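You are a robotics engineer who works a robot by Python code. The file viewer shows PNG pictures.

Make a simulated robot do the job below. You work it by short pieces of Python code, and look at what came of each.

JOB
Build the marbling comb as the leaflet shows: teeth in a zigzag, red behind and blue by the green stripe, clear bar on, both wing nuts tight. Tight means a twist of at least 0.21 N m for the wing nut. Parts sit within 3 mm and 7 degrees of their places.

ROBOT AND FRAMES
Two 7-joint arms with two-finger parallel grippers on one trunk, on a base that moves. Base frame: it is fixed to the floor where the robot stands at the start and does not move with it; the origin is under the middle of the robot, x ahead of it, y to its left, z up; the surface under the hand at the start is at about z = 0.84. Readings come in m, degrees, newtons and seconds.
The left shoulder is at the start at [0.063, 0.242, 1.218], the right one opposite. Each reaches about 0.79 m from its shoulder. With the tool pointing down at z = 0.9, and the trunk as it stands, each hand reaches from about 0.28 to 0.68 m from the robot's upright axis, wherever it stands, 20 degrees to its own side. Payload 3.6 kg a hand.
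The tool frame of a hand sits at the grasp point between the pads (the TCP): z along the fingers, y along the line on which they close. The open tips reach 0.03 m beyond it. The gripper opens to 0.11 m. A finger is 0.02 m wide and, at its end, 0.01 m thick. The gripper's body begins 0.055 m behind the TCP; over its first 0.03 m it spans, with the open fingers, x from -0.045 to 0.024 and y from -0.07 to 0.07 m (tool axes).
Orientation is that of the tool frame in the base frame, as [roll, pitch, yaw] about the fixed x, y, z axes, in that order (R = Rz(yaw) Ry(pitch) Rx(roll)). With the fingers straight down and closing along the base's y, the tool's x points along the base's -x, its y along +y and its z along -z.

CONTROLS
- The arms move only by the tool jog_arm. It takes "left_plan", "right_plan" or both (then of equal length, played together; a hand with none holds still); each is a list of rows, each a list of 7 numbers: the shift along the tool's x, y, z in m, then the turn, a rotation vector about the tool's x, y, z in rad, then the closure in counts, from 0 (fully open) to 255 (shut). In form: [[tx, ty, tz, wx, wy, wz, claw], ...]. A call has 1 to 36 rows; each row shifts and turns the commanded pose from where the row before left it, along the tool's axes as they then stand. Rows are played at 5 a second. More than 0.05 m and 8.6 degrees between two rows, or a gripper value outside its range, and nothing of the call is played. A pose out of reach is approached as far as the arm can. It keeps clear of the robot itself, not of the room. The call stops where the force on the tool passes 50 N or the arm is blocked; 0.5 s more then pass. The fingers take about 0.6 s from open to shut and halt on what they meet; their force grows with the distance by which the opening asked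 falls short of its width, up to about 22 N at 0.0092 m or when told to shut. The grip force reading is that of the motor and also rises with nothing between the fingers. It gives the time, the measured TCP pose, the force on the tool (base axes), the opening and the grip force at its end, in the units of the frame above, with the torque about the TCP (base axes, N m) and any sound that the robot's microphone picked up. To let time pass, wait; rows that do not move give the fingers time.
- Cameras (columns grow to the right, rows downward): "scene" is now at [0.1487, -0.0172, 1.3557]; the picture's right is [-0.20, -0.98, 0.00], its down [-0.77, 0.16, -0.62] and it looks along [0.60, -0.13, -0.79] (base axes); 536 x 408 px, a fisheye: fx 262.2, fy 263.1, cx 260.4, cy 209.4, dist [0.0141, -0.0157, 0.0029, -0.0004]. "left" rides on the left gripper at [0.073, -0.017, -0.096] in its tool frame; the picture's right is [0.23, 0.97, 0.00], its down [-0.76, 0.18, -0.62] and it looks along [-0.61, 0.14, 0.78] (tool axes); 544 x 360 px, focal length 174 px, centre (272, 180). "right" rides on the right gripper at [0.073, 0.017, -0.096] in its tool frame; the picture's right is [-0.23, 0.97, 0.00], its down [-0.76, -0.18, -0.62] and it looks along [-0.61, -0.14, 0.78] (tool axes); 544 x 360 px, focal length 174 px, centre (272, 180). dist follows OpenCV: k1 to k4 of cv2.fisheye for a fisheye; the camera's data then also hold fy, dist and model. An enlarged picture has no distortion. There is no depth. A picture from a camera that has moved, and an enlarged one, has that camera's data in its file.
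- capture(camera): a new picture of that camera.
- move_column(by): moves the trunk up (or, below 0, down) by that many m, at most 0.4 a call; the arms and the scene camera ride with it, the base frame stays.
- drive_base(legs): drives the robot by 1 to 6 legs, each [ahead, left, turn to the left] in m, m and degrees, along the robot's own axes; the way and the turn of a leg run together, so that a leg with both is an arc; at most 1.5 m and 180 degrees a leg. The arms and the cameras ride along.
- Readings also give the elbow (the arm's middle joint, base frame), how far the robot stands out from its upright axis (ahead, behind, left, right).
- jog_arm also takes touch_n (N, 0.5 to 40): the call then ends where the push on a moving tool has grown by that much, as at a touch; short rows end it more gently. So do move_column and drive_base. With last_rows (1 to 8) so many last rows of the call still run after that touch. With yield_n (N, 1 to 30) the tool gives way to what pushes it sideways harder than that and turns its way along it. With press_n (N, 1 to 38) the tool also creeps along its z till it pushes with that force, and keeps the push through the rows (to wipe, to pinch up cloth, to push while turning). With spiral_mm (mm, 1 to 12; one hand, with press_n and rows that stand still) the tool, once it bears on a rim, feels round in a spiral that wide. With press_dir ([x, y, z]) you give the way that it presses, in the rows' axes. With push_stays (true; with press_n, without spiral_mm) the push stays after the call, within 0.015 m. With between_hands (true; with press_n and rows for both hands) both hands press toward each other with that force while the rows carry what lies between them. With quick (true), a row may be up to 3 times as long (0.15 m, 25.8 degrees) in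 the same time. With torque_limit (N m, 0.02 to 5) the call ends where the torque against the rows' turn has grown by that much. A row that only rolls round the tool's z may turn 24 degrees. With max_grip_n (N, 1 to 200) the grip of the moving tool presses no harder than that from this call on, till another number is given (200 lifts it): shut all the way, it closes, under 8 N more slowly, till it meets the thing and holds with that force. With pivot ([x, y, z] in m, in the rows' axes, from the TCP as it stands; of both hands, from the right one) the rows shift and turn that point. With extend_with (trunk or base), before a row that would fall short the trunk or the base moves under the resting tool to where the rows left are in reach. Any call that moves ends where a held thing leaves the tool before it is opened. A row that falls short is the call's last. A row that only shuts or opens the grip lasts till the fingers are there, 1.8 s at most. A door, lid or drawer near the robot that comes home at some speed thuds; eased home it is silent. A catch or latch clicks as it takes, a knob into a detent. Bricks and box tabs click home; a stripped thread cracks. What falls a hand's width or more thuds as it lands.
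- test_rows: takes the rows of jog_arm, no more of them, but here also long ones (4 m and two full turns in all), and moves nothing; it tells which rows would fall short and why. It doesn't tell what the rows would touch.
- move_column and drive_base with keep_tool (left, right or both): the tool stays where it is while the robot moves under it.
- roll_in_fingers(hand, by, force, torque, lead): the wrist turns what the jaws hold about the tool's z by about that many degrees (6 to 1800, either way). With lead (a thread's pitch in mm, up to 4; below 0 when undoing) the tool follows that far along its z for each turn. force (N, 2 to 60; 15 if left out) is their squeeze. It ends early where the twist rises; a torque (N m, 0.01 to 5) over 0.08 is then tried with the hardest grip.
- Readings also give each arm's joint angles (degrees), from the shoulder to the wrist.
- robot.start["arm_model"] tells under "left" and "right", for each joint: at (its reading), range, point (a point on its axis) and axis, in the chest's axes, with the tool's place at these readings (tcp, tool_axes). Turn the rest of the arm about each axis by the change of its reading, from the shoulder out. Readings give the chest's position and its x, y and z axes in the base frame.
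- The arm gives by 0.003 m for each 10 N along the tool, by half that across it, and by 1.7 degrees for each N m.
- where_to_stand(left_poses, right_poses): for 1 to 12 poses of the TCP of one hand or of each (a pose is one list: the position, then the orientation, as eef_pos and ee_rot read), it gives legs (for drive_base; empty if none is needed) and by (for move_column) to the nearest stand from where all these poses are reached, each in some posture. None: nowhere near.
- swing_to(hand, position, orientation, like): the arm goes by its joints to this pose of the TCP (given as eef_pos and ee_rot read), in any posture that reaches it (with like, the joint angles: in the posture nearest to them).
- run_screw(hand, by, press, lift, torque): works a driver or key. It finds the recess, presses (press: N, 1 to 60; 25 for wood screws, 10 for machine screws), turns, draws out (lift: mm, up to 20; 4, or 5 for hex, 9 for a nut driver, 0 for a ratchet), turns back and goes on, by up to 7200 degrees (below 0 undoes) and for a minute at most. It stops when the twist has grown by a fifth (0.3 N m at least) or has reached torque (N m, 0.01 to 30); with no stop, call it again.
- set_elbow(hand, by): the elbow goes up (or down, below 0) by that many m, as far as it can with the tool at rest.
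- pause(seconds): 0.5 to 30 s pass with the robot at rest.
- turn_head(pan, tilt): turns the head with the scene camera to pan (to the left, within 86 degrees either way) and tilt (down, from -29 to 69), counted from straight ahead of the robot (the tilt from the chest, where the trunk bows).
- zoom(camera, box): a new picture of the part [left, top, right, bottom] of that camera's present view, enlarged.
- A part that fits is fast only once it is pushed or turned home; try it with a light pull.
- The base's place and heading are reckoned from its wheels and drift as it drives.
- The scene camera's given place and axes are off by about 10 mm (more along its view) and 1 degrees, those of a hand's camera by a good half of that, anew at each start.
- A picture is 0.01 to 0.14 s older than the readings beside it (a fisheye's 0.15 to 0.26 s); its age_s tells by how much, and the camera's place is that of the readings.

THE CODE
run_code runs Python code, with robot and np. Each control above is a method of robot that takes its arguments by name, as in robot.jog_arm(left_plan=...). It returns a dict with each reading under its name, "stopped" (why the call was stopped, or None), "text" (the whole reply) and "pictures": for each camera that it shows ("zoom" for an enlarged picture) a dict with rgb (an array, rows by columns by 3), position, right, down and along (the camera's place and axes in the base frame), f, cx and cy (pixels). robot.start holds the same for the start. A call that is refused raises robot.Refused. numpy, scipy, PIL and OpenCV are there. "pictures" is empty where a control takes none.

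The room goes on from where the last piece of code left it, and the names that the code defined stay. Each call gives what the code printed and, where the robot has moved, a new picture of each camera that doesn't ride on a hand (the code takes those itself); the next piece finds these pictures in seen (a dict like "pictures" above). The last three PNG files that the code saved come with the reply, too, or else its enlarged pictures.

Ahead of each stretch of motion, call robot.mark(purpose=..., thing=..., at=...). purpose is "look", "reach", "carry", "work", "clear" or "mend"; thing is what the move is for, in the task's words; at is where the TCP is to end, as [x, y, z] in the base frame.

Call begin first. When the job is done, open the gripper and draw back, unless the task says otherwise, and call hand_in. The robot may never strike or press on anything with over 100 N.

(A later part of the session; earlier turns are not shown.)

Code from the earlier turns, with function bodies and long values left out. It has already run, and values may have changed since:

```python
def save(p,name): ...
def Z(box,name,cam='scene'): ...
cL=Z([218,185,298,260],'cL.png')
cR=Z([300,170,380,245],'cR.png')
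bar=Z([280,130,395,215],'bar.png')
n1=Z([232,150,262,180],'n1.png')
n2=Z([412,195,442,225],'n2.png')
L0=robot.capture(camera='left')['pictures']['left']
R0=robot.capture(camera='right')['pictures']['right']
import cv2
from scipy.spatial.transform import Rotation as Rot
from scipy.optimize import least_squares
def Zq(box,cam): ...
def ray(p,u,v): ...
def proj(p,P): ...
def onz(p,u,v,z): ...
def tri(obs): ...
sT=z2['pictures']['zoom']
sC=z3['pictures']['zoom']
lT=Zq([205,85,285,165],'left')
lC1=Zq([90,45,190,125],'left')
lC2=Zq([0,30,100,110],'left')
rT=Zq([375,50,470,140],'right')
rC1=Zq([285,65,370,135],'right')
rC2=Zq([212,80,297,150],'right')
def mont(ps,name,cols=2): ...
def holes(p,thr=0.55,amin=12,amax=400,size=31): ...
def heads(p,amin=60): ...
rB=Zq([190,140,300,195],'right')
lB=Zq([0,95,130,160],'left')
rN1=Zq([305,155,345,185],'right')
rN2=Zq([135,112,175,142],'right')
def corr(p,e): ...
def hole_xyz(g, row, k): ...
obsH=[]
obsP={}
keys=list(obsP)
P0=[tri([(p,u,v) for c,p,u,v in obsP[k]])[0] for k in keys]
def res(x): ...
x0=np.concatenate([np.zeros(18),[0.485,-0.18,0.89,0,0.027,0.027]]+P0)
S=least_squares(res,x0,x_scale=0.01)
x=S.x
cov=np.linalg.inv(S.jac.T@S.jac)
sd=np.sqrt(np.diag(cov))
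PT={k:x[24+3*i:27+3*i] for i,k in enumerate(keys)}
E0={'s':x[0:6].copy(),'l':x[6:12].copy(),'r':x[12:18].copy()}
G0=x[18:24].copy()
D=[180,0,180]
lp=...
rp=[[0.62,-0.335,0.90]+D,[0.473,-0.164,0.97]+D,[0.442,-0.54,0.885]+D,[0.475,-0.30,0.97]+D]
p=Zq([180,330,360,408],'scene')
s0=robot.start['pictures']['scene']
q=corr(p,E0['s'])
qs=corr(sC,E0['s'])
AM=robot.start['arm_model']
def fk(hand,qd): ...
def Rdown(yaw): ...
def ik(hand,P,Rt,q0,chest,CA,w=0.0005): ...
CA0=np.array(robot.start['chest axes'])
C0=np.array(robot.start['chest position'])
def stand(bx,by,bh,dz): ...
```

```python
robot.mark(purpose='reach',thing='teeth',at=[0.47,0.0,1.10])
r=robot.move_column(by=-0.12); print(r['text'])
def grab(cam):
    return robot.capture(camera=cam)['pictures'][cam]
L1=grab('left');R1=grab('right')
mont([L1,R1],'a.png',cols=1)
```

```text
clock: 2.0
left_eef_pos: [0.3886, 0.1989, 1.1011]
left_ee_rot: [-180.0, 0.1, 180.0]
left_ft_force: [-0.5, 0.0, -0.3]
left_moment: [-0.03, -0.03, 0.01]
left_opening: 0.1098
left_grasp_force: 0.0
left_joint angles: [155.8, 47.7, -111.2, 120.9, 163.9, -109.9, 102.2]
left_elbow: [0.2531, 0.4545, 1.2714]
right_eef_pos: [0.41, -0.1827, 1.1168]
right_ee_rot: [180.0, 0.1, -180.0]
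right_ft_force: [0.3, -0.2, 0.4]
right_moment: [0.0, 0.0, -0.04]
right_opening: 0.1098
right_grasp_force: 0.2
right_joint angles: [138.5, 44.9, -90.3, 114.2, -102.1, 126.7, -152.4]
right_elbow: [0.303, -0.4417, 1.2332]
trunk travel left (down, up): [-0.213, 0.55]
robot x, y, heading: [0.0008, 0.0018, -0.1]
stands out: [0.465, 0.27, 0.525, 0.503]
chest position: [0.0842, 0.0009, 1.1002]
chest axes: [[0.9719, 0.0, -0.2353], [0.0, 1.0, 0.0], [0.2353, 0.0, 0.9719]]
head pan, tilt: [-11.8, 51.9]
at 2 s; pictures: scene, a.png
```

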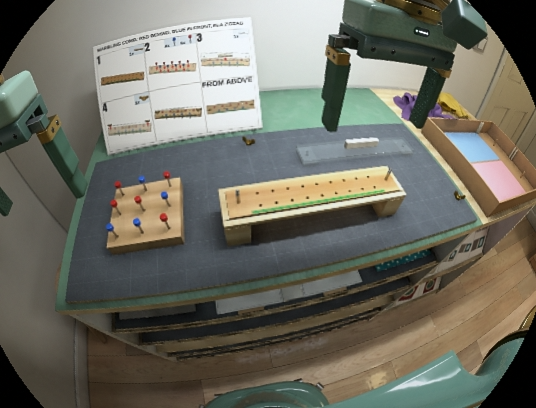

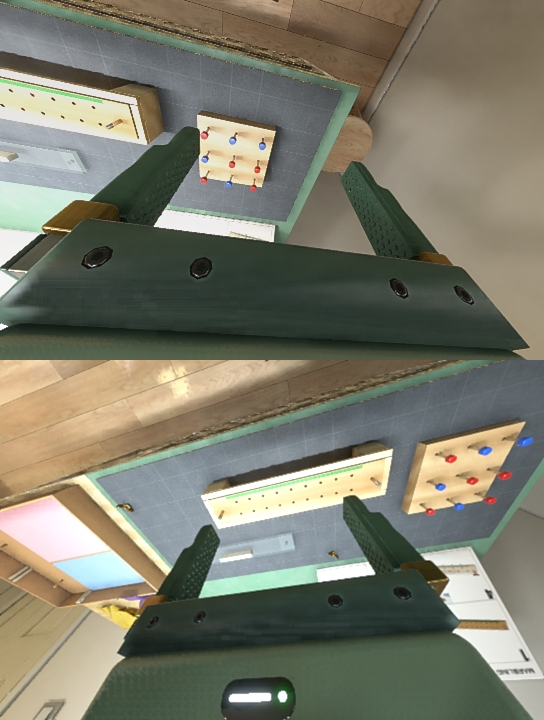

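```python
CK={'scene':'s','left':'l','right':'r'}
def projany(p,P):
    P=np.atleast_2d(P)
    if p.get('model')=='fisheye':
        d=P-p['position']; X=np.stack([d@p['right'],d@p['down'],d@p['along']],1)
        rr=np.hypot(X[:,0],X[:,1]); th=np.arctan2(rr,X[:,2]); k=p['dist']
        td=th*(1+k[0]*th**2+k[1]*th**4+k[2]*th**6+k[3]*th**8)
        return np.stack([p['cx']+p['f']*td*X[:,0]/rr,p['cy']+p['fy']*td*X[:,1]/rr],1)
    return proj(p,P)
EE={k:v.copy() for k,v in E0.items()}
def zoom_at(cam,pts,full=None,margin=10,minw=0):
    if full is None: full=grab(cam)
    uv=projany(corr(full,EE[CK[cam]]),np.array(pts)); H,W=full['rgb'].shape[:2]
    l,t=uv.min(0)-margin; r_,b=uv.max(0)+margin
    if r_-l<minw: c=(l+r_)/2; l,r_=c-minw/2,c+minw/2
    box=[int(max(0,l)),int(max(0,t)),int(min(W,r_)),int(min(H,b))]
    q=Zq(box,cam); q['cam']=CK[cam]; return q
HEADS={k:PT[k] for k in keys if k[0]=='head'}
def assoc_holes(p,g,tol=0.004,**kw):
    q=corr(p,EE[p['cam']]); out=[]
    for u,v,a in holes(p,**kw):
        P=onz(q,u,v,g[2])
        best=min(((np.linalg.norm(P-hole_xyz(g,r_,k)),r_,k) for r_ in (0,1) for k in range(9)))
        if best[0]<tol: out.append((p['cam'],p,best[1],best[2],u,v))
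    return out
def assoc_heads(p,HD,tol=0.012):
    q=corr(p,EE[p['cam']]); out=[]
    for c,u,v,a in heads(p):
        best=min(((np.linalg.norm(onz(q,u,v,P[2])-P),k) for k,P in HD.items() if k[3]==c),default=(9,None))
        if best[0]<tol: out.append((best[1],p['cam'],p,u,v))
    return out
S1=grab('scene'); set1=[]
for cam,full in (('scene',S1),('left',L1),('right',R1)):
    set1.append(zoom_at(cam,list(HEADS.values()),full,14))
    set1.append(zoom_at(cam,[hole_xyz(G0,0,-1.5),hole_xyz(G0,1,-1.5),hole_xyz(G0,0,4),hole_xyz(G0,1,4)],full,12))
    if cam!='left': set1.append(zoom_at(cam,[hole_xyz(G0,0,9.5),hole_xyz(G0,1,9.5),hole_xyz(G0,0,4),hole_xyz(G0,1,4)],full,12))
mont(set1,'a.png',cols=3)
for p in set1: print(p['cam'],len(assoc_holes(p,G0,amax=700,size=41)),len(assoc_heads(p,HEADS)))
```

```text
s 0 9
s 11 0
s 11 0
l 0 9
l 10 0
r 0 9
r 10 0
r 10 0
at 2 s; pictures: a.png
```

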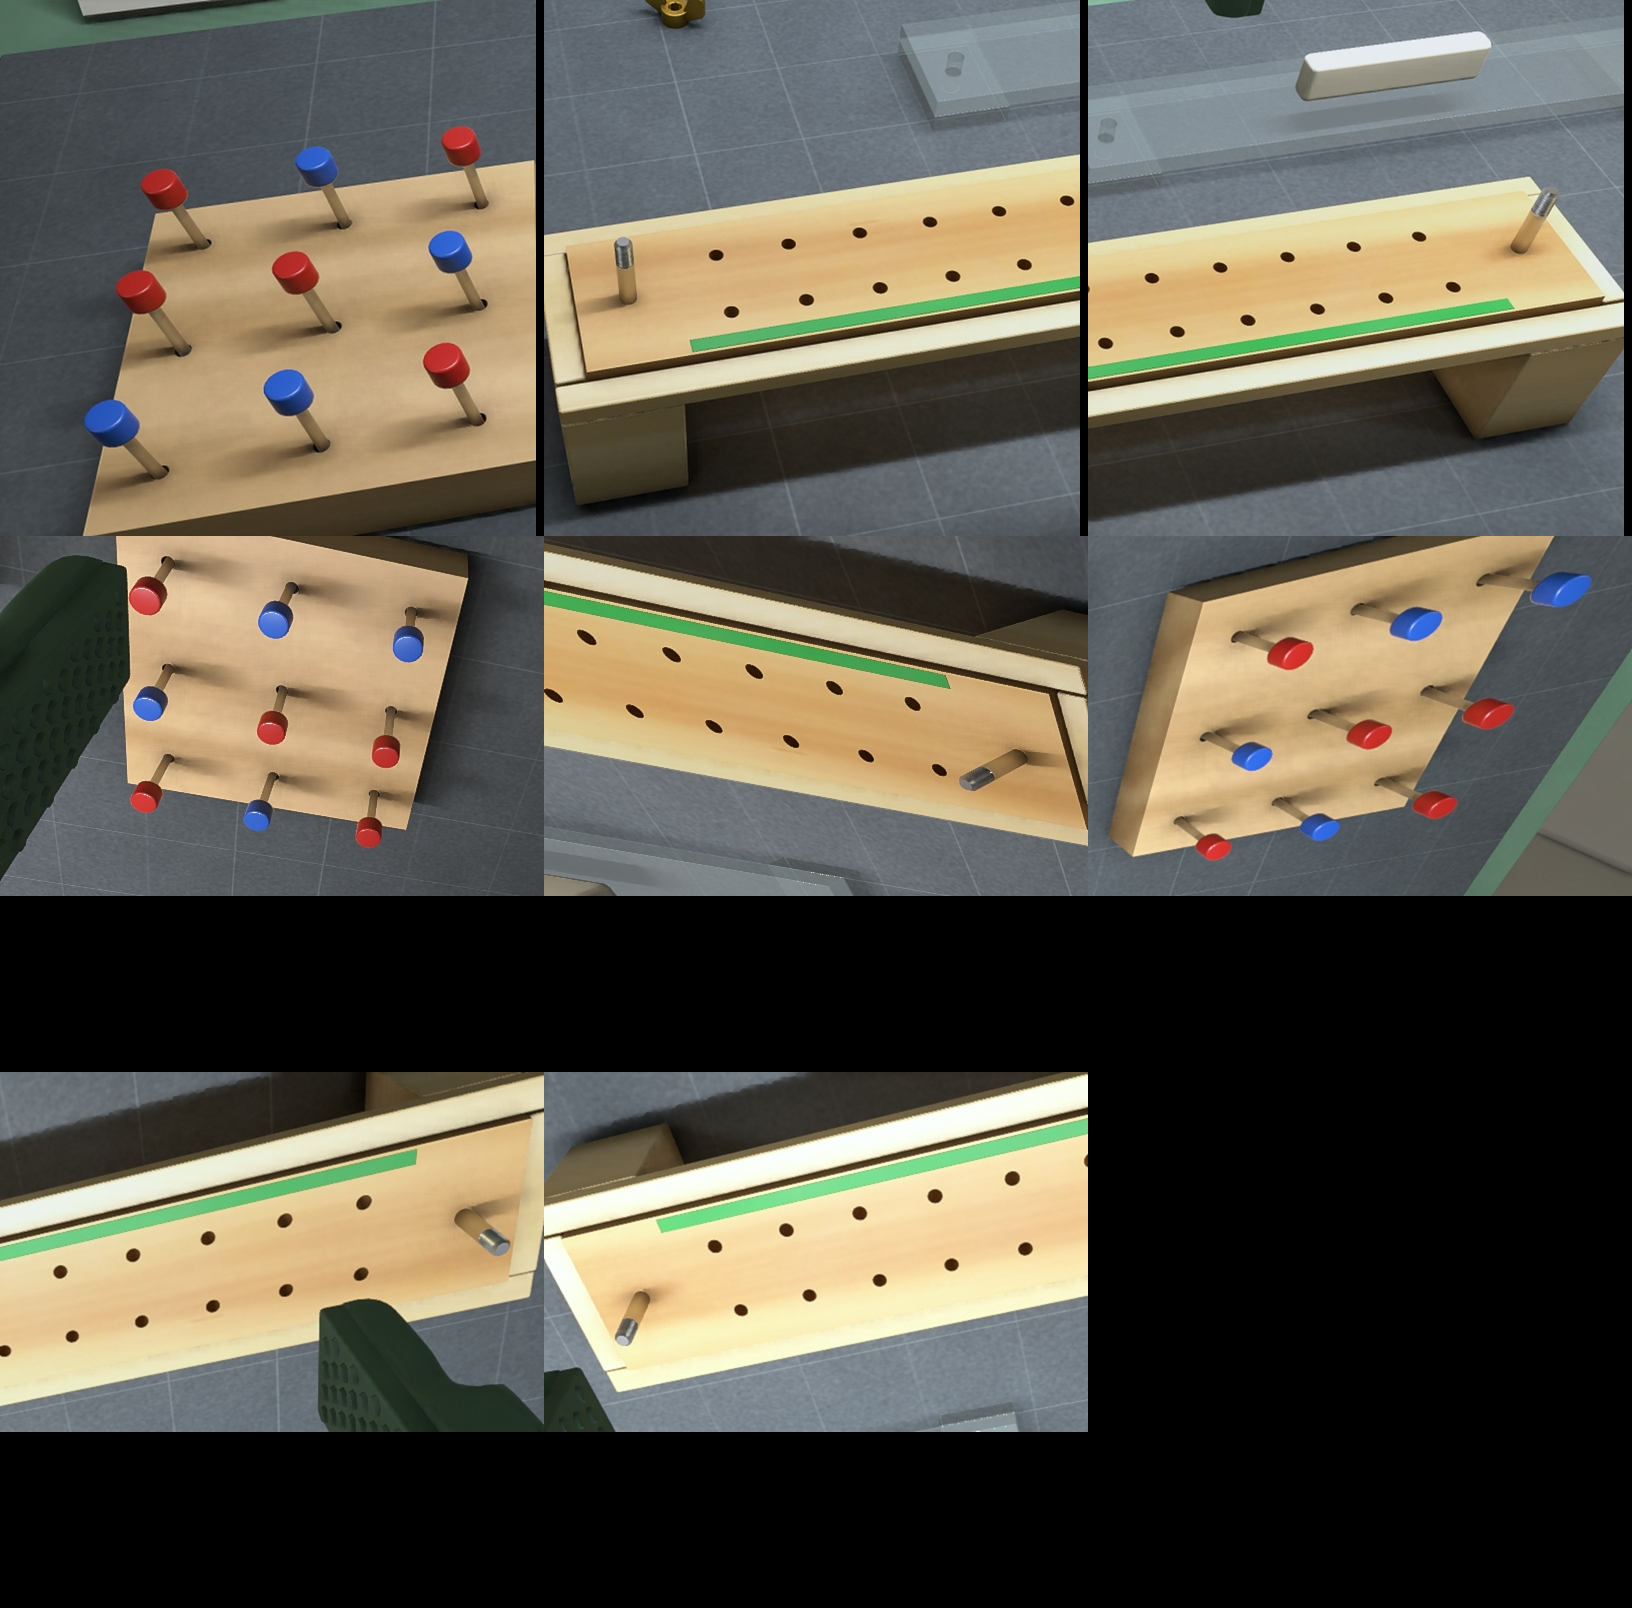

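```python
robot.mark(purpose='reach',thing='teeth',at=[0.44,-0.01,1.10])
r=robot.drive_base(legs=[[0.05,-0.21,0]]); print(r['text']); ST=r
L2=grab('left');R2=grab('right');S2=grab('scene'); set2=[]
for cam,full in (('scene',S2),('left',L2),('right',R2)):
    if cam!='right': set2.append(zoom_at(cam,list(HEADS.values()),full,14))
    set2.append(zoom_at(cam,[hole_xyz(G0,0,-1.5),hole_xyz(G0,1,-1.5),hole_xyz(G0,0,4),hole_xyz(G0,1,4)],full,12))
    set2.append(zoom_at(cam,[hole_xyz(G0,0,9.5),hole_xyz(G0,1,9.5),hole_xyz(G0,0,4),hole_xyz(G0,1,4)],full,12))
mont(set2,'a.png',cols=3); mont([L2,R2],'b.png',cols=2)
for p in set2: print(p['cam'],len(assoc_holes(p,G0,tol=0.01,amax=900,size=51)),len(assoc_heads(p,HEADS,0.02)))
```

```text
clock: 3.5
left_eef_pos: [0.442, -0.0138, 1.0996]
left_ee_rot: [179.7, -0.1, -179.9]
left_ft_force: [0.5, -0.5, 0.9]
left_moment: [0.03, 0.02, 0.01]
left_opening: 0.1098
left_grasp_force: 0.0
left_joint angles: [155.6, 47.6, -111.1, 120.9, 163.8, -109.8, 102.3]
left_elbow: [0.3029, 0.2448, 1.2707]
right_eef_pos: [0.4617, -0.3954, 1.1145]
right_ee_rot: [179.8, -0.1, -179.9]
right_ft_force: [2.0, -1.0, 0.3]
right_moment: [0.05, 0.04, -0.01]
right_opening: 0.1098
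right_grasp_force: 0.1
right_joint angles: [138.4, 45.1, -90.4, 114.1, -102.1, 126.7, -152.6]
right_elbow: [0.3507, -0.6497, 1.2336]
trunk travel left (down, up): [-0.214, 0.549]
robot x, y, heading: [0.0482, -0.2092, 0.1]
stands out: [0.467, 0.305, 0.521, 0.507]
chest position: [0.1374, -0.2118, 1.1008]
chest axes: [[0.9715, 0.0017, -0.2371], [-0.0011, 1.0, 0.0027], [0.2371, -0.0024, 0.9715]]
head pan, tilt: [-11.8, 51.9]
s 0 9
s 10 0
s 10 0
l 0 8
l 10 0
l 10 0
r 10 0
r 10 0
at 4 s; pictures: scene, a.png, b.png
```

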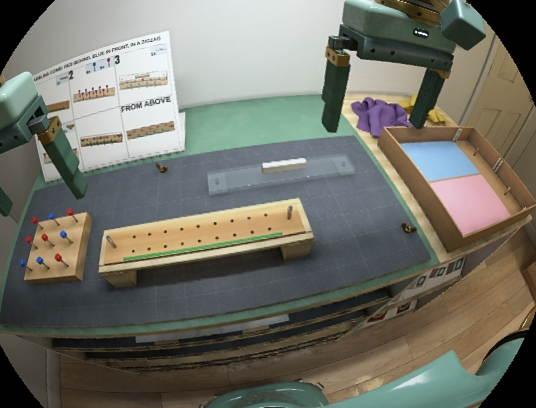

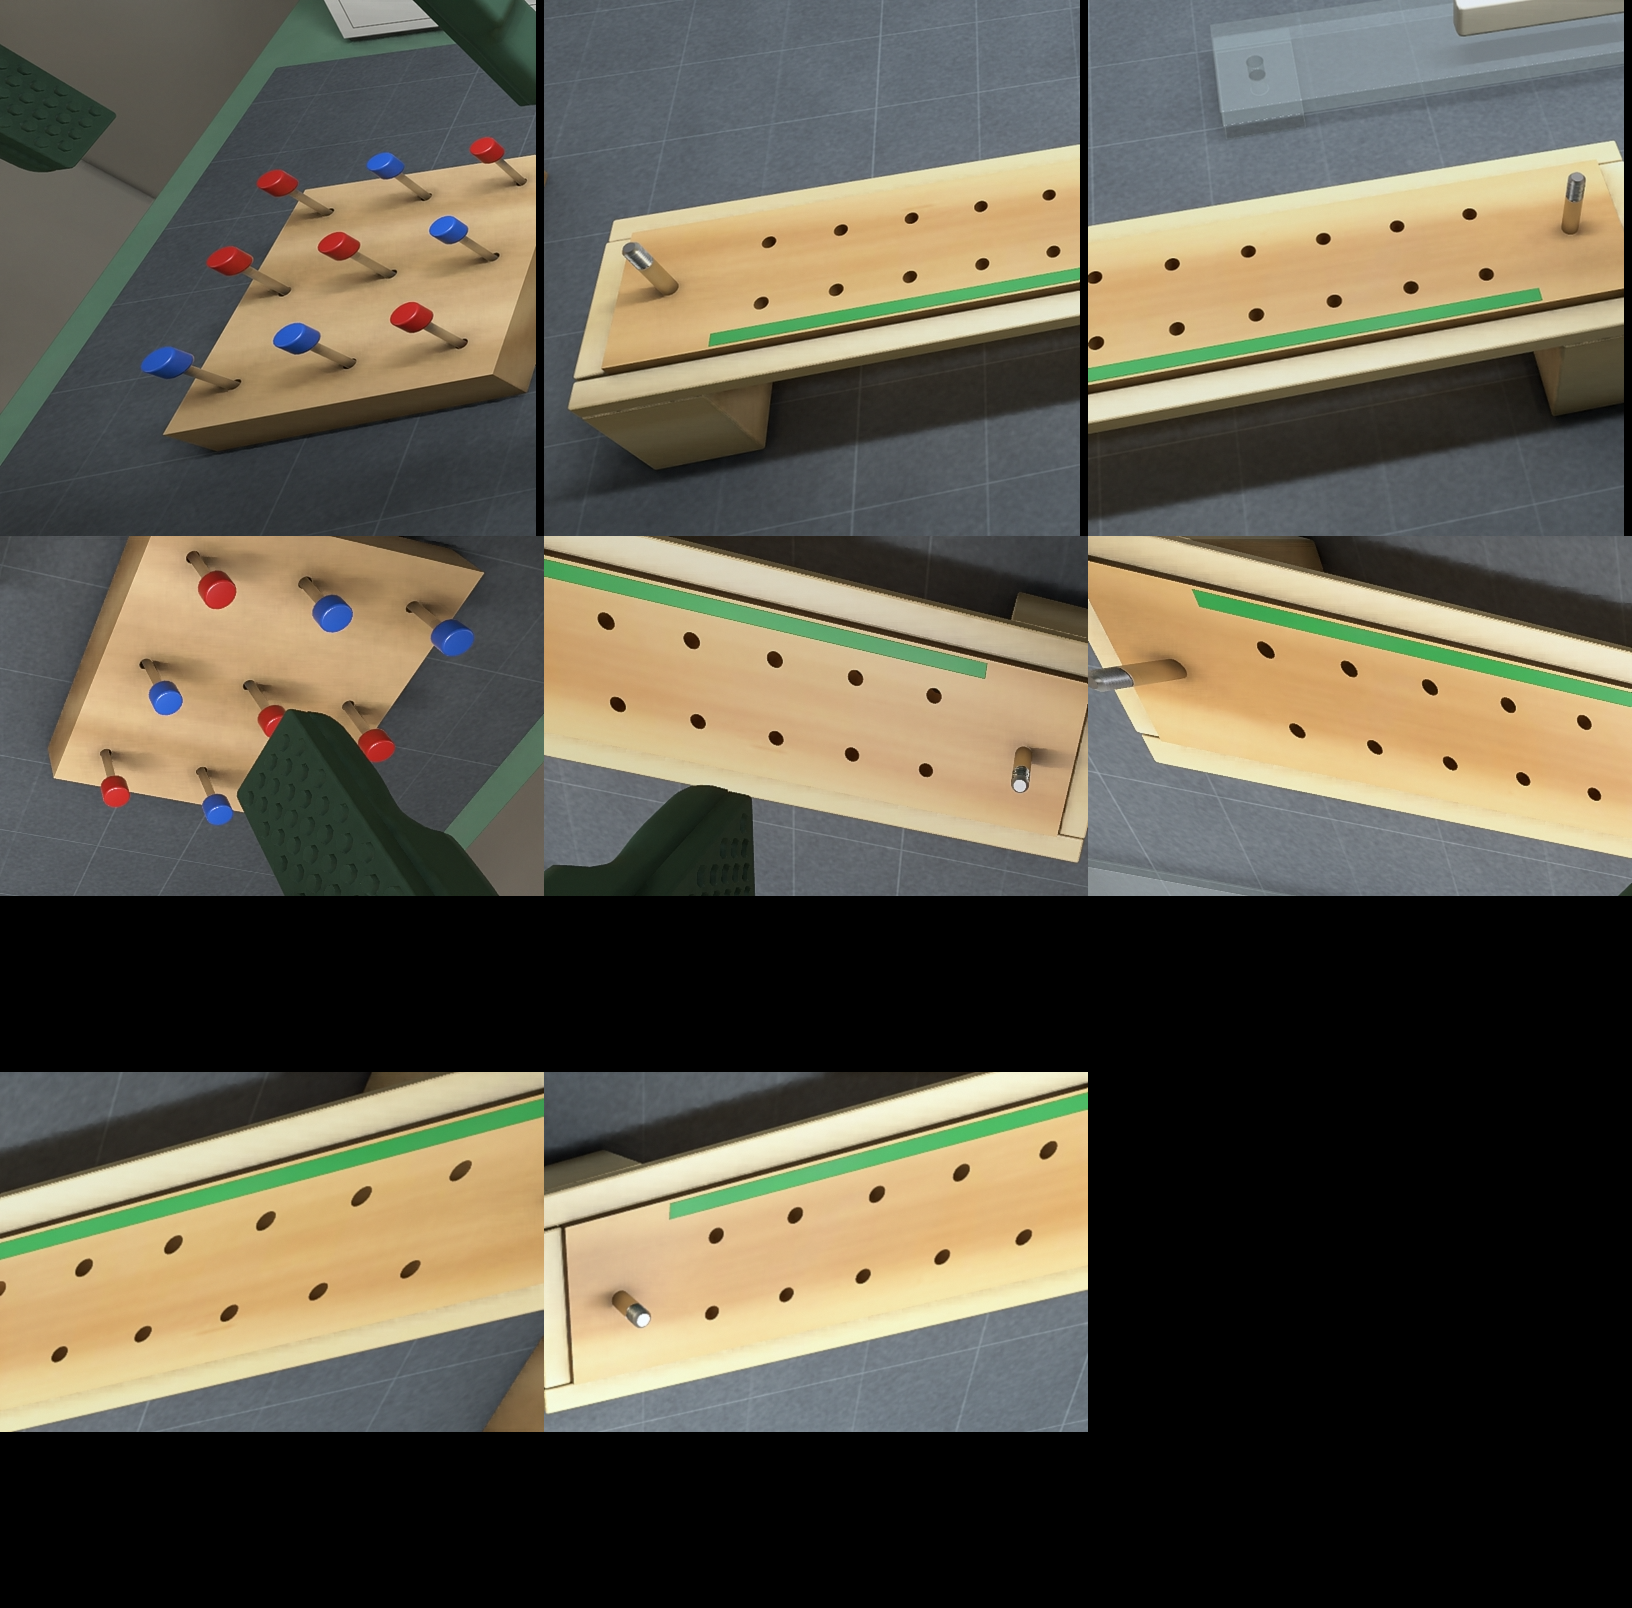

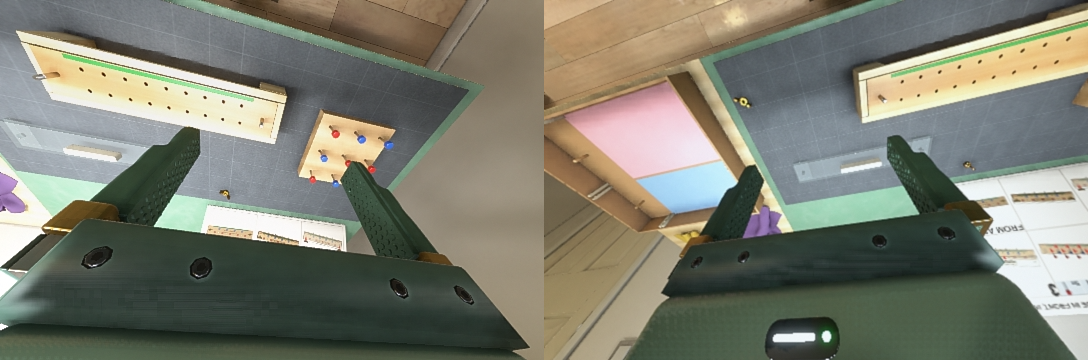

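```python
fL=[Zq([160,115,220,175],'left'),Zq([330,150,390,210],'left')]
fR=[Zq([175,155,235,215],'right'),Zq([330,125,390,185],'right')]
for p in fL+fR: print(p['position'],p['f'],p['cx'],p['cy'])
for p in set2: print(p['cam'],p['position'],p['along'])
def br(p,g=0.5,s=2):
    im=((p['rgb']/255.)**g*255).astype(np.uint8); return {'rgb':cv2.resize(im,None,fx=s,fy=s,interpolation=cv2.INTER_CUBIC)}
mont([br(p) for p in fL],'a.png',cols=1); mont([br(p) for p in fR],'b.png',cols=1)
```

```text
[ 0.3673 -0.0299  1.195 ] 1042.4 764.0 390.0
[ 0.3673 -0.0299  1.195 ] 1042.4 -256.0 180.0
[ 0.3898 -0.3791  1.2082] 1042.4 674.0 150.0
[ 0.3898 -0.3791  1.2082] 1042.4 -256.0 330.0
s [ 0.2535 -0.23    1.2325] [ 0.603  -0.1235 -0.7881]
s [ 0.2535 -0.23    1.2325] [ 0.603  -0.1235 -0.7881]
s [ 0.2535 -0.23    1.2325] [ 0.603  -0.1235 -0.7881]
l [ 0.3673 -0.0299  1.195 ] [ 0.6041  0.1458 -0.7834]
l [ 0.3673 -0.0299  1.195 ] [ 0.6041  0.1458 -0.7834]
l [ 0.3673 -0.0299  1.195 ] [ 0.6041  0.1458 -0.7834]
r [ 0.3898 -0.3791  1.2082] [ 0.605  -0.1386 -0.7841]
r [ 0.3898 -0.3791  1.2082] [ 0.605  -0.1386 -0.7841]
at 4 s; pictures: a.png, b.png
```

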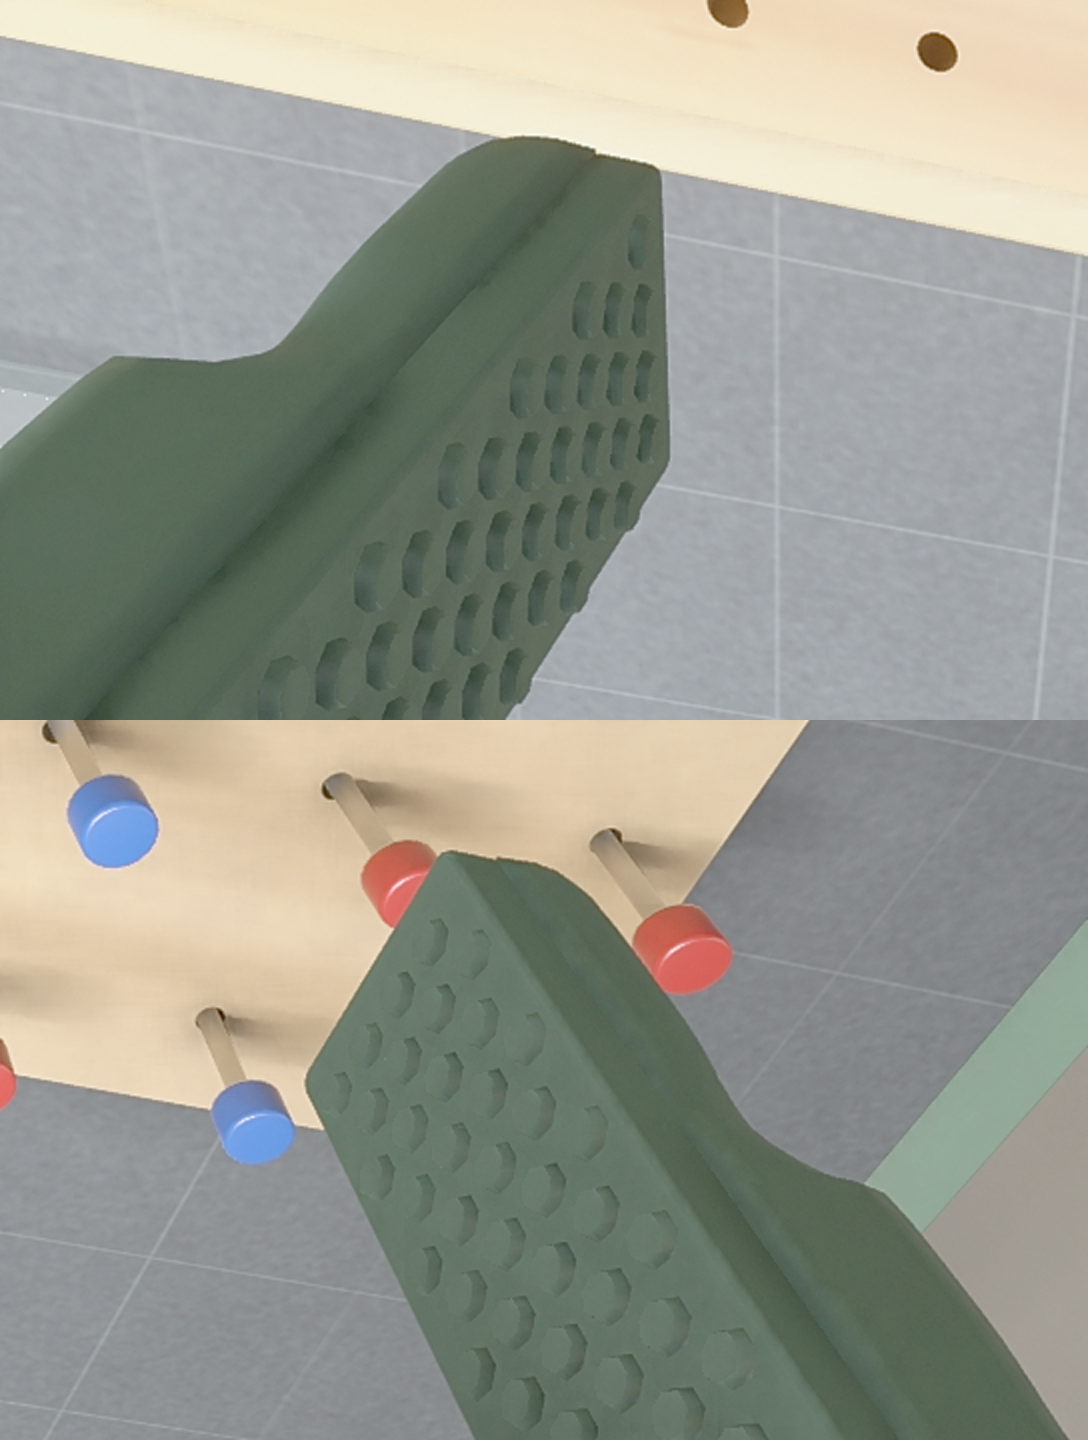

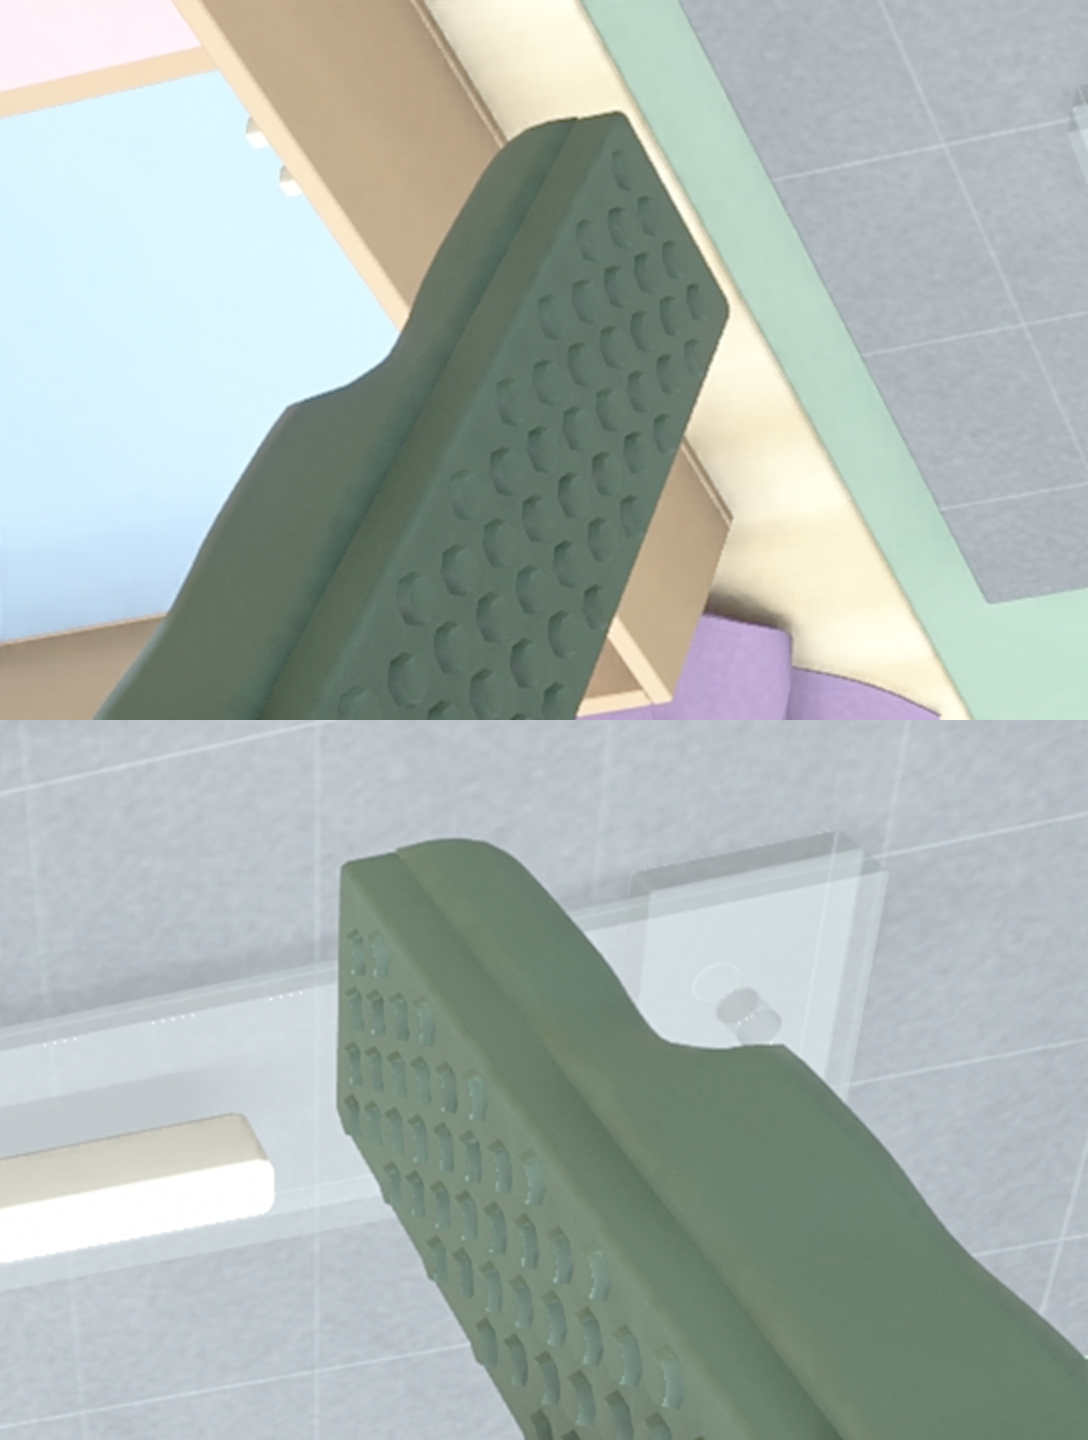

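```python
r=robot.capture(camera='left'); print(r.keys()); print(r['text'])
r=robot.test_rows(left_plan=[[0,0,0.01,0,0,0,0]]); print(r.keys()); print(r['text'])
for nm,p,st,h in (('L0',L0,robot.start,'left'),('R0',R0,robot.start,'right'),('L2',L2,ST,'left'),('R2',R2,ST,'right')):
    Rt=Rot.from_euler('xyz',st[h+'_ee_rot'],degrees=True).as_matrix()
    print(nm,st[h+'_eef_pos'],st[h+'_ee_rot'],Rt.T@(p['position']-st[h+'_eef_pos']),Rt.T@p['right'],Rt.T@p['down'],Rt.T@p['along'])
print(L1['position'],R1['position'],L1['along'],R1['along'])
```

```text
dict_keys(['stopped', 'text', 'taken', 'pictures'])
taken
dict_keys(['stopped', 'text', 'every row is in reach', 'pictures'])
every row is in reach
L0 [0.3892, 0.1978, 1.2204] [-180.0, 0.0, -179.9] [ 0.0711 -0.0155 -0.0946] [ 0.2265  0.974  -0.0002] [-0.762   0.1771 -0.6228] [-0.6066  0.1412  0.7823]
R0 [0.4105, -0.183, 1.236] [180.0, 0.0, 179.9] [ 0.0725  0.0162 -0.0931] [-0.2264  0.9741 -0.0001] [-0.7617 -0.1772 -0.6231] [-0.607  -0.1409  0.782 ]
L2 [0.442, -0.0138, 1.0996] [179.7, -0.1, -179.9] [ 0.0749 -0.0155 -0.0954] [0.2269 0.9739 0.0005] [-0.7625  0.178  -0.6219] [-0.6057  0.1406  0.7831]
R2 [0.4617, -0.3954, 1.1145] [179.8, -0.1, -179.9] [ 0.072   0.0168 -0.0935] [-0.2265  0.974   0.0018] [-0.7624 -0.1762 -0.6227] [-0.6061 -0.1424  0.7826]
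[0.3161 0.1833 1.1947] [ 0.337  -0.1662  1.2102] [ 0.6078  0.1416 -0.7813] [ 0.6084 -0.1402 -0.7811]
at 4 s; pictures: scene
```

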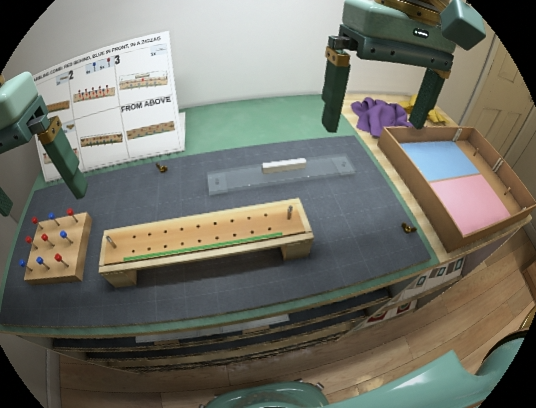

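```python
def orth(M):
    U,_,Vt=np.linalg.svd(M); return U@Vt
MN={'l':(np.array([0.0727,-0.016,-0.094]),orth(np.array([[0.2265,0.974,0],[-0.762,0.1772,-0.6228],[-0.6066,0.141,0.7823]]).T)),
    'r':(np.array([0.0727,0.016,-0.094]),orth(np.array([[-0.2265,0.974,0],[-0.762,-0.1772,-0.6228],[-0.6066,-0.141,0.7823]]).T))}
def intool(p,c,e):
    q=dict(p); t,Rm=MN[c]; q['position']=t; q['right'],q['down'],q['along']=Rm.T; return corr(q,e)
fobs=[('l',fL[0],1,-1,660/2,170/2),('l',fL[0],-1,-1,669/2,465/2),('l',fL[1],1,1,443/2,131/2),('l',fL[1],-1,1,304/2,362/2),
      ('r',fR[0],1,-1,624/2,112/2),('r',fR[0],-1,-1,731/2,312/2),('r',fR[1],1,1,341/2,144/2),('r',fR[1],-1,1,337/2,388/2)]
# observation lists: (cam,pic,view id, old frame?)
OH=[(c,p,c+'0',row,k,u,v) for c,p,row,k,u,v in obsH]
OP=[(k,c,p,c+'0',u,v) for k in keys for c,p,u,v in obsP[k]]
for si,ss in ((1,set1),(2,set2)):
    for p in ss:
        OH+=[(c,p_,c+str(si),row,k,u,v) for c,p_,row,k,u,v in assoc_holes(p,G0,tol=0.01,amax=900,size=51)]
        for k,c,p_,u,v in assoc_heads(p,HEADS,0.02):
            if si==2 and c=='l' and k[1:3] in ((1,1),(1,0),(2,1),(2,0)): continue
            OP.append((k,c,p_,c+str(si),u,v))
OP+=[('studL','l',set2[4],'l2',1020-544,786-536),('studR','r',set2[7],'r2',643-544,1320-1072),('studL','r',set1[6],'r1',503,1247-1072),('studR','r',set1[7],'r1',623-544,1339-1072)]
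def bundle(OH,OP,PT,G,old=lambda v:v[1:] in('0','1'),verbose=True):
    views=sorted({o[2] for o in OH}|{o[3] for o in OP}); ks=list(dict.fromkeys(o[0] for o in OP))
    nv=len(views); o_v=30; o_p=30+6*nv
    grp={}
    for c,p,vw,row,k,u,v in OH: grp.setdefault(id(p),[c,p,vw,[],[]])[3].append((row,k,u,v))
    for k,c,p,vw,u,v in OP: grp.setdefault(id(p),[c,p,vw,[],[]])[4].append((ks.index(k),u,v,1.5 if k[0]=='head' else 2.0))
    def viewcam(x,c,p,vw):
        E={'s':x[0:6],'l':x[6:12],'r':x[12:18]}; i=views.index(vw)
        q=corr(p,E[c]+x[o_v+6*i:o_v+6*i+6])
        if old(vw):
            Rz=Rot.from_rotvec([0,0,x[26]]).as_matrix(); c0=np.array([0.05,-0.1,0])
            q['position']=Rz@(q['position']-c0)+c0+[x[24],x[25],0]
            for a in('right','down','along'): q[a]=Rz@q[a]
        return q
    def res(x):
        E={'s':x[0:6],'l':x[6:12],'r':x[12:18]}; g=x[18:24]; r=[]
        for c,sp,sr in (('s',0.008,0.012),('l',0.005,0.007),('r',0.005,0.007)): r+=[E[c][:3]/sp,E[c][3:]/sr]
        r+=[x[24:26]/0.005,[x[26]/0.005],[(x[27]-0.01)/0.0007,(x[28]-0.0555)/0.0006,(x[29]-0.03)/0.0007]]
        N=x[o_v:o_p].reshape(-1,6); r+=[(N[:,:3]/0.0008).ravel(),(N[:,3:]/0.0015).ravel()]
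        for c,p,sx,sy,u,v in fobs: r.append((proj(intool(p,c,E[c]),np.array([sx*x[27],sy*x[28],x[29]]))-[u,v])/1.5)
        Pp=x[o_p:].reshape(-1,3)
        for c,p,vw,hs,ps in grp.values():
            q=viewcam(x,c,p,vw)
            if hs: r.append(((proj(q,np.array([hole_xyz(g,a,b) for a,b,_,_ in hs]))-np.array(hs)[:,2:])/0.4).ravel())
            if ps: A=np.array(ps); r.append(((proj(q,Pp[A[:,0].astype(int)])-A[:,1:3])/A[:,3:4]).ravel())
        return np.concatenate(r)
    x0=np.concatenate([EE['s'],EE['l'],EE['r'],G,[0,0,0,0.01,0.0555,0.03],np.zeros(6*nv)]+[PT[k] for k in ks])
    S=least_squares(res,x0,x_scale=0.01,loss='soft_l1',f_scale=2.0); x=S.x
    sd=np.sqrt(np.diag(np.linalg.inv(S.jac.T@S.jac)))
    out=dict(E={'s':x[0:6],'l':x[6:12],'r':x[12:18]},G=x[18:24],P={k:x[o_p+3*i:o_p+3*i+3] for i,k in enumerate(ks)},N={v:x[o_v+6*i:o_v+6*i+6] for i,v in enumerate(views)},cam=lambda c,p,vw:viewcam(x,c,p,vw),x=x)
    if verbose:
        print('cost',S.cost,len(S.fun)); print(x[:18].reshape(3,6)); print(sd[:18].reshape(3,6)); print('grid',x[18:24],sd[18:24]); print('drift,finger',x[24:30])
        for v in views: print(v,out['N'][v])
        for k in ks: print(k,out['P'][k])
    return out
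import time; t=time.time()
B=bundle(OH,OP,PT,G0); print(time.time()-t)
for c,p,sx,sy,u,v in fobs: print(c,proj(intool(p,c,B['E'][c]),np.array([sx*B['x'][27],sy*B['x'][28],B['x'][29]]))-[u,v])
```

```text
cost 52.22012742525595 658
[[-0.0107 -0.0008 -0.0035 -0.0001 -0.0028 -0.0051]
 [-0.0041 -0.0022  0.0135 -0.0012 -0.0045  0.0023]
 [-0.0007 -0.0031 -0.0068 -0.004  -0.0126 -0.0003]]
[[0.001  0.0012 0.0016 0.0021 0.0016 0.0014]
 [0.0002 0.0005 0.0014 0.002  0.0014 0.0011]
 [0.0003 0.0006 0.0016 0.0021 0.0015 0.0012]]
grid [ 0.4711 -0.1635  0.9162  0.0069  0.026   0.026 ] [0.0011 0.0008 0.0018 0.0015 0.0001 0.0001]
drift,finger [ 0.0002 -0.0006  0.0015  0.0096  0.0558  0.0299]
l0 [ 0.0009 -0.0009  0.0005  0.001  -0.0005  0.0001]
l1 [ 0.0003 -0.     -0.0003 -0.     -0.0001  0.0005]
l2 [-0.0017  0.0003  0.0012 -0.0009  0.0003 -0.0002]
r0 [ 0.0004 -0.     -0.0003 -0.0002  0.0002 -0.0014]
r1 [ 0.0003 -0.0002 -0.0007  0.     -0.0007 -0.0002]
r2 [-0.001   0.0008 -0.0001 -0.0004 -0.      0.0003]
s0 [ 0.001  -0.0004  0.0001  0.0003  0.0006  0.0001]
s1 [ 0.0006 -0.0009  0.0015  0.0006  0.0007  0.0003]
s2 [-0.0062  0.0017 -0.002  -0.001  -0.0014 -0.0004]
('head', 2, 2, 'r') [0.5688 0.0954 0.9092]
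('head', 2, 0, 'r') [0.5668 0.1965 0.9095]
('head', 1, 1, 'r') [0.5183 0.1476 0.9094]
('head', 1, 0, 'r') [0.5195 0.1963 0.9095]
('head', 0, 2, 'r') [0.4695 0.0973 0.9091]
('head', 2, 1, 'b') [0.5682 0.1449 0.9102]
('head', 1, 2, 'b') [0.5177 0.0973 0.9099]
('head', 0, 1, 'b') [0.4684 0.1443 0.9098]
('head', 0, 0, 'b') [0.467  0.1956 0.91  ]
studL [ 0.4701 -0.0266  0.9443]
studR [ 0.4721 -0.3002  0.9436]
nut1 [ 0.696  -0.08    0.8605]
nut2 [ 0.4384 -0.5375  0.8609]
blkFL [0.4484 0.2155 0.8785]
blkFR [0.4497 0.0761 0.8773]
blkBR [0.5882 0.077  0.8787]
blkFRlow [0.4501 0.0768 0.8525]
bh_FR [0.4692 0.0962 0.8785]
bh_FL [0.4686 0.196  0.8784]
bh_BR [0.569  0.0971 0.8784]
barHL [ 0.62   -0.1982  0.8703]
12.325792074203491
l [-0.4917  0.51  ]
l [-0.0492 -0.2782]
l [ 0.4959 -0.1039]
l [ 0.1013 -0.0021]
r [-0.0084 -0.5883]
r [ 0.5364 -1.5608]
r [-0.2158  0.1079]
r [-0.1441  1.6017]
at 4 s; pictures: none, as the robot has not moved
```

```python
EE={k:v.copy() for k,v in B['E'].items()}; G=B['G'].copy(); PT.update({k:v.copy() for k,v in B['P'].items()})
HEADS={k:PT[k] for k in PT if k[0]=='head'}
# head size by silhouette
def cyl_mask(q,c,rad,h,shape):
    a=np.linspace(0,2*np.pi,48); pts=np.concatenate([np.stack([c[0]+rad*np.cos(a),c[1]+rad*np.sin(a),np.full_like(a,c[2]+s*h/2)],1) for s in(-1,1)])
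    return cv2.convexHull(proj(q,pts).astype(np.float32))
for p,vw in ((set1[0],'s1'),(set1[3],'l1'),(set1[5],'r1'),(set2[0],'s2')):
    q=B['cam'](p['cam'],p,vw); hs=heads(p); rat=[]
    for rad,h in ((0.006,0.008),(0.006,0.010),(0.0065,0.008),(0.0065,0.009),(0.0065,0.010),(0.007,0.008)):
        rr=[]
        for k,P in HEADS.items():
            uv=proj(q,P); b=min(hs,key=lambda t:np.hypot(t[1]-uv[0],t[2]-uv[1])); rr.append(b[3]/cv2.contourArea(cyl_mask(q,P,rad,h,None)))
        rat.append(round(float(np.median(rr)),3))
    print(vw,rat)
# hole diameter
p=set2[4]; q=B['cam']('l',p,'l2')
for u,v,a in holes(p,amax=900,size=51)[:3]:
    P=onz(q,u,v,G[2]); an=np.linspace(0,2*np.pi,48); A=cv2.contourArea(proj(q,P+0.0025*np.stack([np.cos(an),np.sin(an),0*an],1)).astype(np.float32)); print('hole dia',5*np.sqrt(a/A))
from scipy.interpolate import PchipInterpolator, CubicSpline
CMD={}
def pose_of(r,h): return np.array(r[h+'_eef_pos'],float),Rot.from_euler('xyz',r[h+'_ee_rot'],degrees=True).as_matrix()
CLAW={'left':0,'right':0}
def claw(w): return float(np.clip(255*(1-w/0.11),0,255))
def fillet(pts,rad):
    pts=[np.array(p,float) for p in pts]; out=[pts[0]]
    for i in range(1,len(pts)-1):
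        a,b,c=pts[i-1],pts[i],pts[i+1]; ri=rad[i-1] if hasattr(rad,'__len__') else rad
        la,lc=np.linalg.norm(a-b),np.linalg.norm(c-b)
        r1=min(ri,la*(0.5 if i>1 else 1)); r2=min(ri,lc*(0.5 if i<len(pts)-2 else 1))
        p0=b+(a-b)/la*r1; p2=b+(c-b)/lc*r2
        out+=[(1-t)**2*p0+2*t*(1-t)*b+t*t*p2 for t in np.linspace(0,1,15)]
    out.append(pts[-1]); return np.array(out)
def path(h,wps,R1=None,cl=None,vmax=0.042,n=None,rad=0.03,clspan=(0,1),rspan=(0,1),acc=0.016,start=None):
    p0,R0=start if start is not None else CMD[h]; R1=R0 if R1 is None else R1
    C=fillet([p0]+list(wps),rad); s=np.concatenate([[0],np.cumsum(np.linalg.norm(np.diff(C,axis=0),axis=1))]); L=s[-1]
    rv=Rot.from_matrix(R0.T@R1).as_rotvec(); ang=np.degrees(np.linalg.norm(rv))
    def prof(n):
        i=np.arange(n); w=np.minimum(np.minimum(i+0.7,n-i-0.4)*acc,vmax); return w
    if n is None:
        n=1
        while prof(n).sum()<L or ang*prof(n).max()/prof(n).sum()/(rspan[1]-rspan[0])>8.2: n+=1
    w=prof(n); f=np.cumsum(w)/w.sum(); rows=[]; pp,RR=p0,R0; c0=CLAW[h]; c1=c0 if cl is None else cl
    for fi in f:
        pn=np.array([np.interp(fi*L,s,C[:,j]) for j in range(3)]) if L>1e-9 else p0
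        Rn=R0@Rot.from_rotvec(rv*np.clip((fi-rspan[0])/(rspan[1]-rspan[0]),0,1)).as_matrix()
        cc=c0+(c1-c0)*np.clip((fi-clspan[0])/(clspan[1]-clspan[0]),0,1)
        rows.append([float(x) for x in list(RR.T@(pn-pp))+list(Rot.from_matrix(RR.T@Rn).as_rotvec())+[cc]]); pp,RR=pn,Rn
    return rows
def endpose(h,rows,start=None):
    p,R_=start if start is not None else CMD[h]
    for r_ in rows: p=p+R_@np.array(r_[:3]); R_=R_@Rot.from_rotvec(r_[3:6]).as_matrix()
    return p,R_
def go(left=None,right=None,quiet=False,**kw):
    global ST
    a={}
    if left: a['left_plan']=left
    if right: a['right_plan']=right
    r=robot.jog_arm(**a,**kw); ST=r
    for h,rows in (('left',left),('right',right)):
        if rows:
            CMD[h]=endpose(h,rows); CLAW[h]=rows[-1][6]
            if r['stopped'] or 'press_n' in kw or 'yield_n' in kw: CMD[h]=pose_of(r,h)
            if not quiet: print(h,'t',r['clock'],'pos',r[h+'_eef_pos'],'rot',r[h+'_ee_rot'],'cmd',CMD[h][0],'F',r[h+'_ft_force'],'M',r[h+'_moment'],'open',r[h+'_opening'],'grip',r[h+'_grasp_force'],'q',r[h+'_joint angles'])
    ex={k:v for k,v in r.items() if not(k.startswith('left_') or k.startswith('right_') or k in('text','pictures','clock','trunk travel left (down, up)','robot x, y, heading','stands out','chest position','chest axes','head pan, tilt')) and v is not None}
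    if ex: print('  ',ex)
    return r
for h in('left','right'): CMD[h]=pose_of(ST,h)
lrows=path('left',[[0.4692,0.0962,1.03],[0.4692,0.0962,0.972]],Rdown(0),claw(0.026),rad=0.05)
rrows=path('right',[[0.54,-0.51,1.11]],Rdown(0),n=len(lrows))
print(len(lrows),robot.test_rows(left_plan=lrows,right_plan=rrows)['text'])
```

```text
s1 [0.927, 0.828, 0.82, 0.776, 0.736, 0.731]
l1 [0.833, 0.761, 0.731, 0.7, 0.671, 0.647]
r1 [0.938, 0.842, 0.828, 0.785, 0.747, 0.739]
s2 [0.981, 0.863, 0.872, 0.819, 0.771, 0.782]
hole dia 4.979514807744259
hole dia 4.958956319851126
hole dia 4.993743760354012
7 right hand would fall short: row 5, 6 (row 5: joint 7 at its end (1 is at the shoulder); short by 0.007 m and 0.0 degrees; another posture of the arm reaches the last pose; with extend_with the robot looks for a place from which the rows are in reach)
at 4 s; pictures: scene
```

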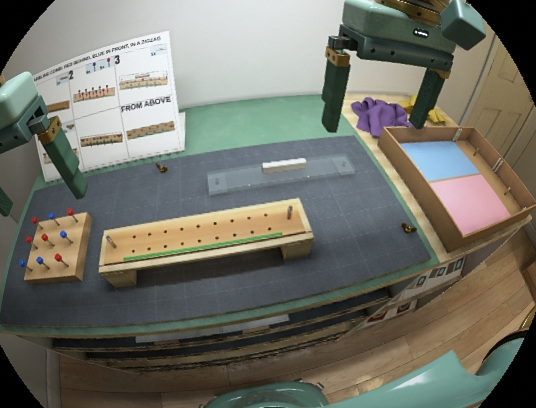

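```python
lrows=path('left',[[0.4692,0.0962,1.03],[0.4692,0.0962,0.972]],Rdown(0),claw(0.026),rad=0.05,n=8)
rrows=path('right',[[0.54,-0.51,1.10]],Rdown(-35),n=8)
t=robot.test_rows(left_plan=lrows,right_plan=rrows); print(t['text'])
if 'every row' in t['text']:
    robot.mark(purpose='reach',thing='red tooth',at=[0.4692,0.0962,0.937])
    go(lrows,rrows)
    L3=grab('left'); z=zoom_at('left',list(HEADS.values()),L3,20); z2_=zoom_at('left',[PT['bh_FR'],HEADS[('head',0,2,'r')]],L3,20)
    mont([L3,z,z2_],'a.png')
```

```text
every row is in reach
left t 6.2 pos [0.4658, 0.0998, 0.9717] rot [-179.8, -0.2, -179.9] cmd [0.4692 0.0962 0.972 ] F [0.6, 0.4, -1.2] M [0.0, -0.01, 0.01] open 0.0261 grip 0.1 q [138.9, 69.0, -116.6, 125.7, 138.0, -107.2, 87.7]
right t 6.2 pos [0.5382, -0.5067, 1.1015] rot [-179.9, 0.1, 145.0] cmd [ 0.54 -0.51  1.1 ] F [0.6, 1.3, -0.5] M [-0.02, 0.02, 0.0] open 0.1098 grip 0.0 q [139.4, 53.9, -101.9, 98.8, -114.3, 130.8, -147.0]
   {"left joints allow a turn about the tool's z of": [300.0, -90.0], "right joints allow a turn about the tool's z of": [340.0, -20.0]}
at 6 s; pictures: scene, a.png
```

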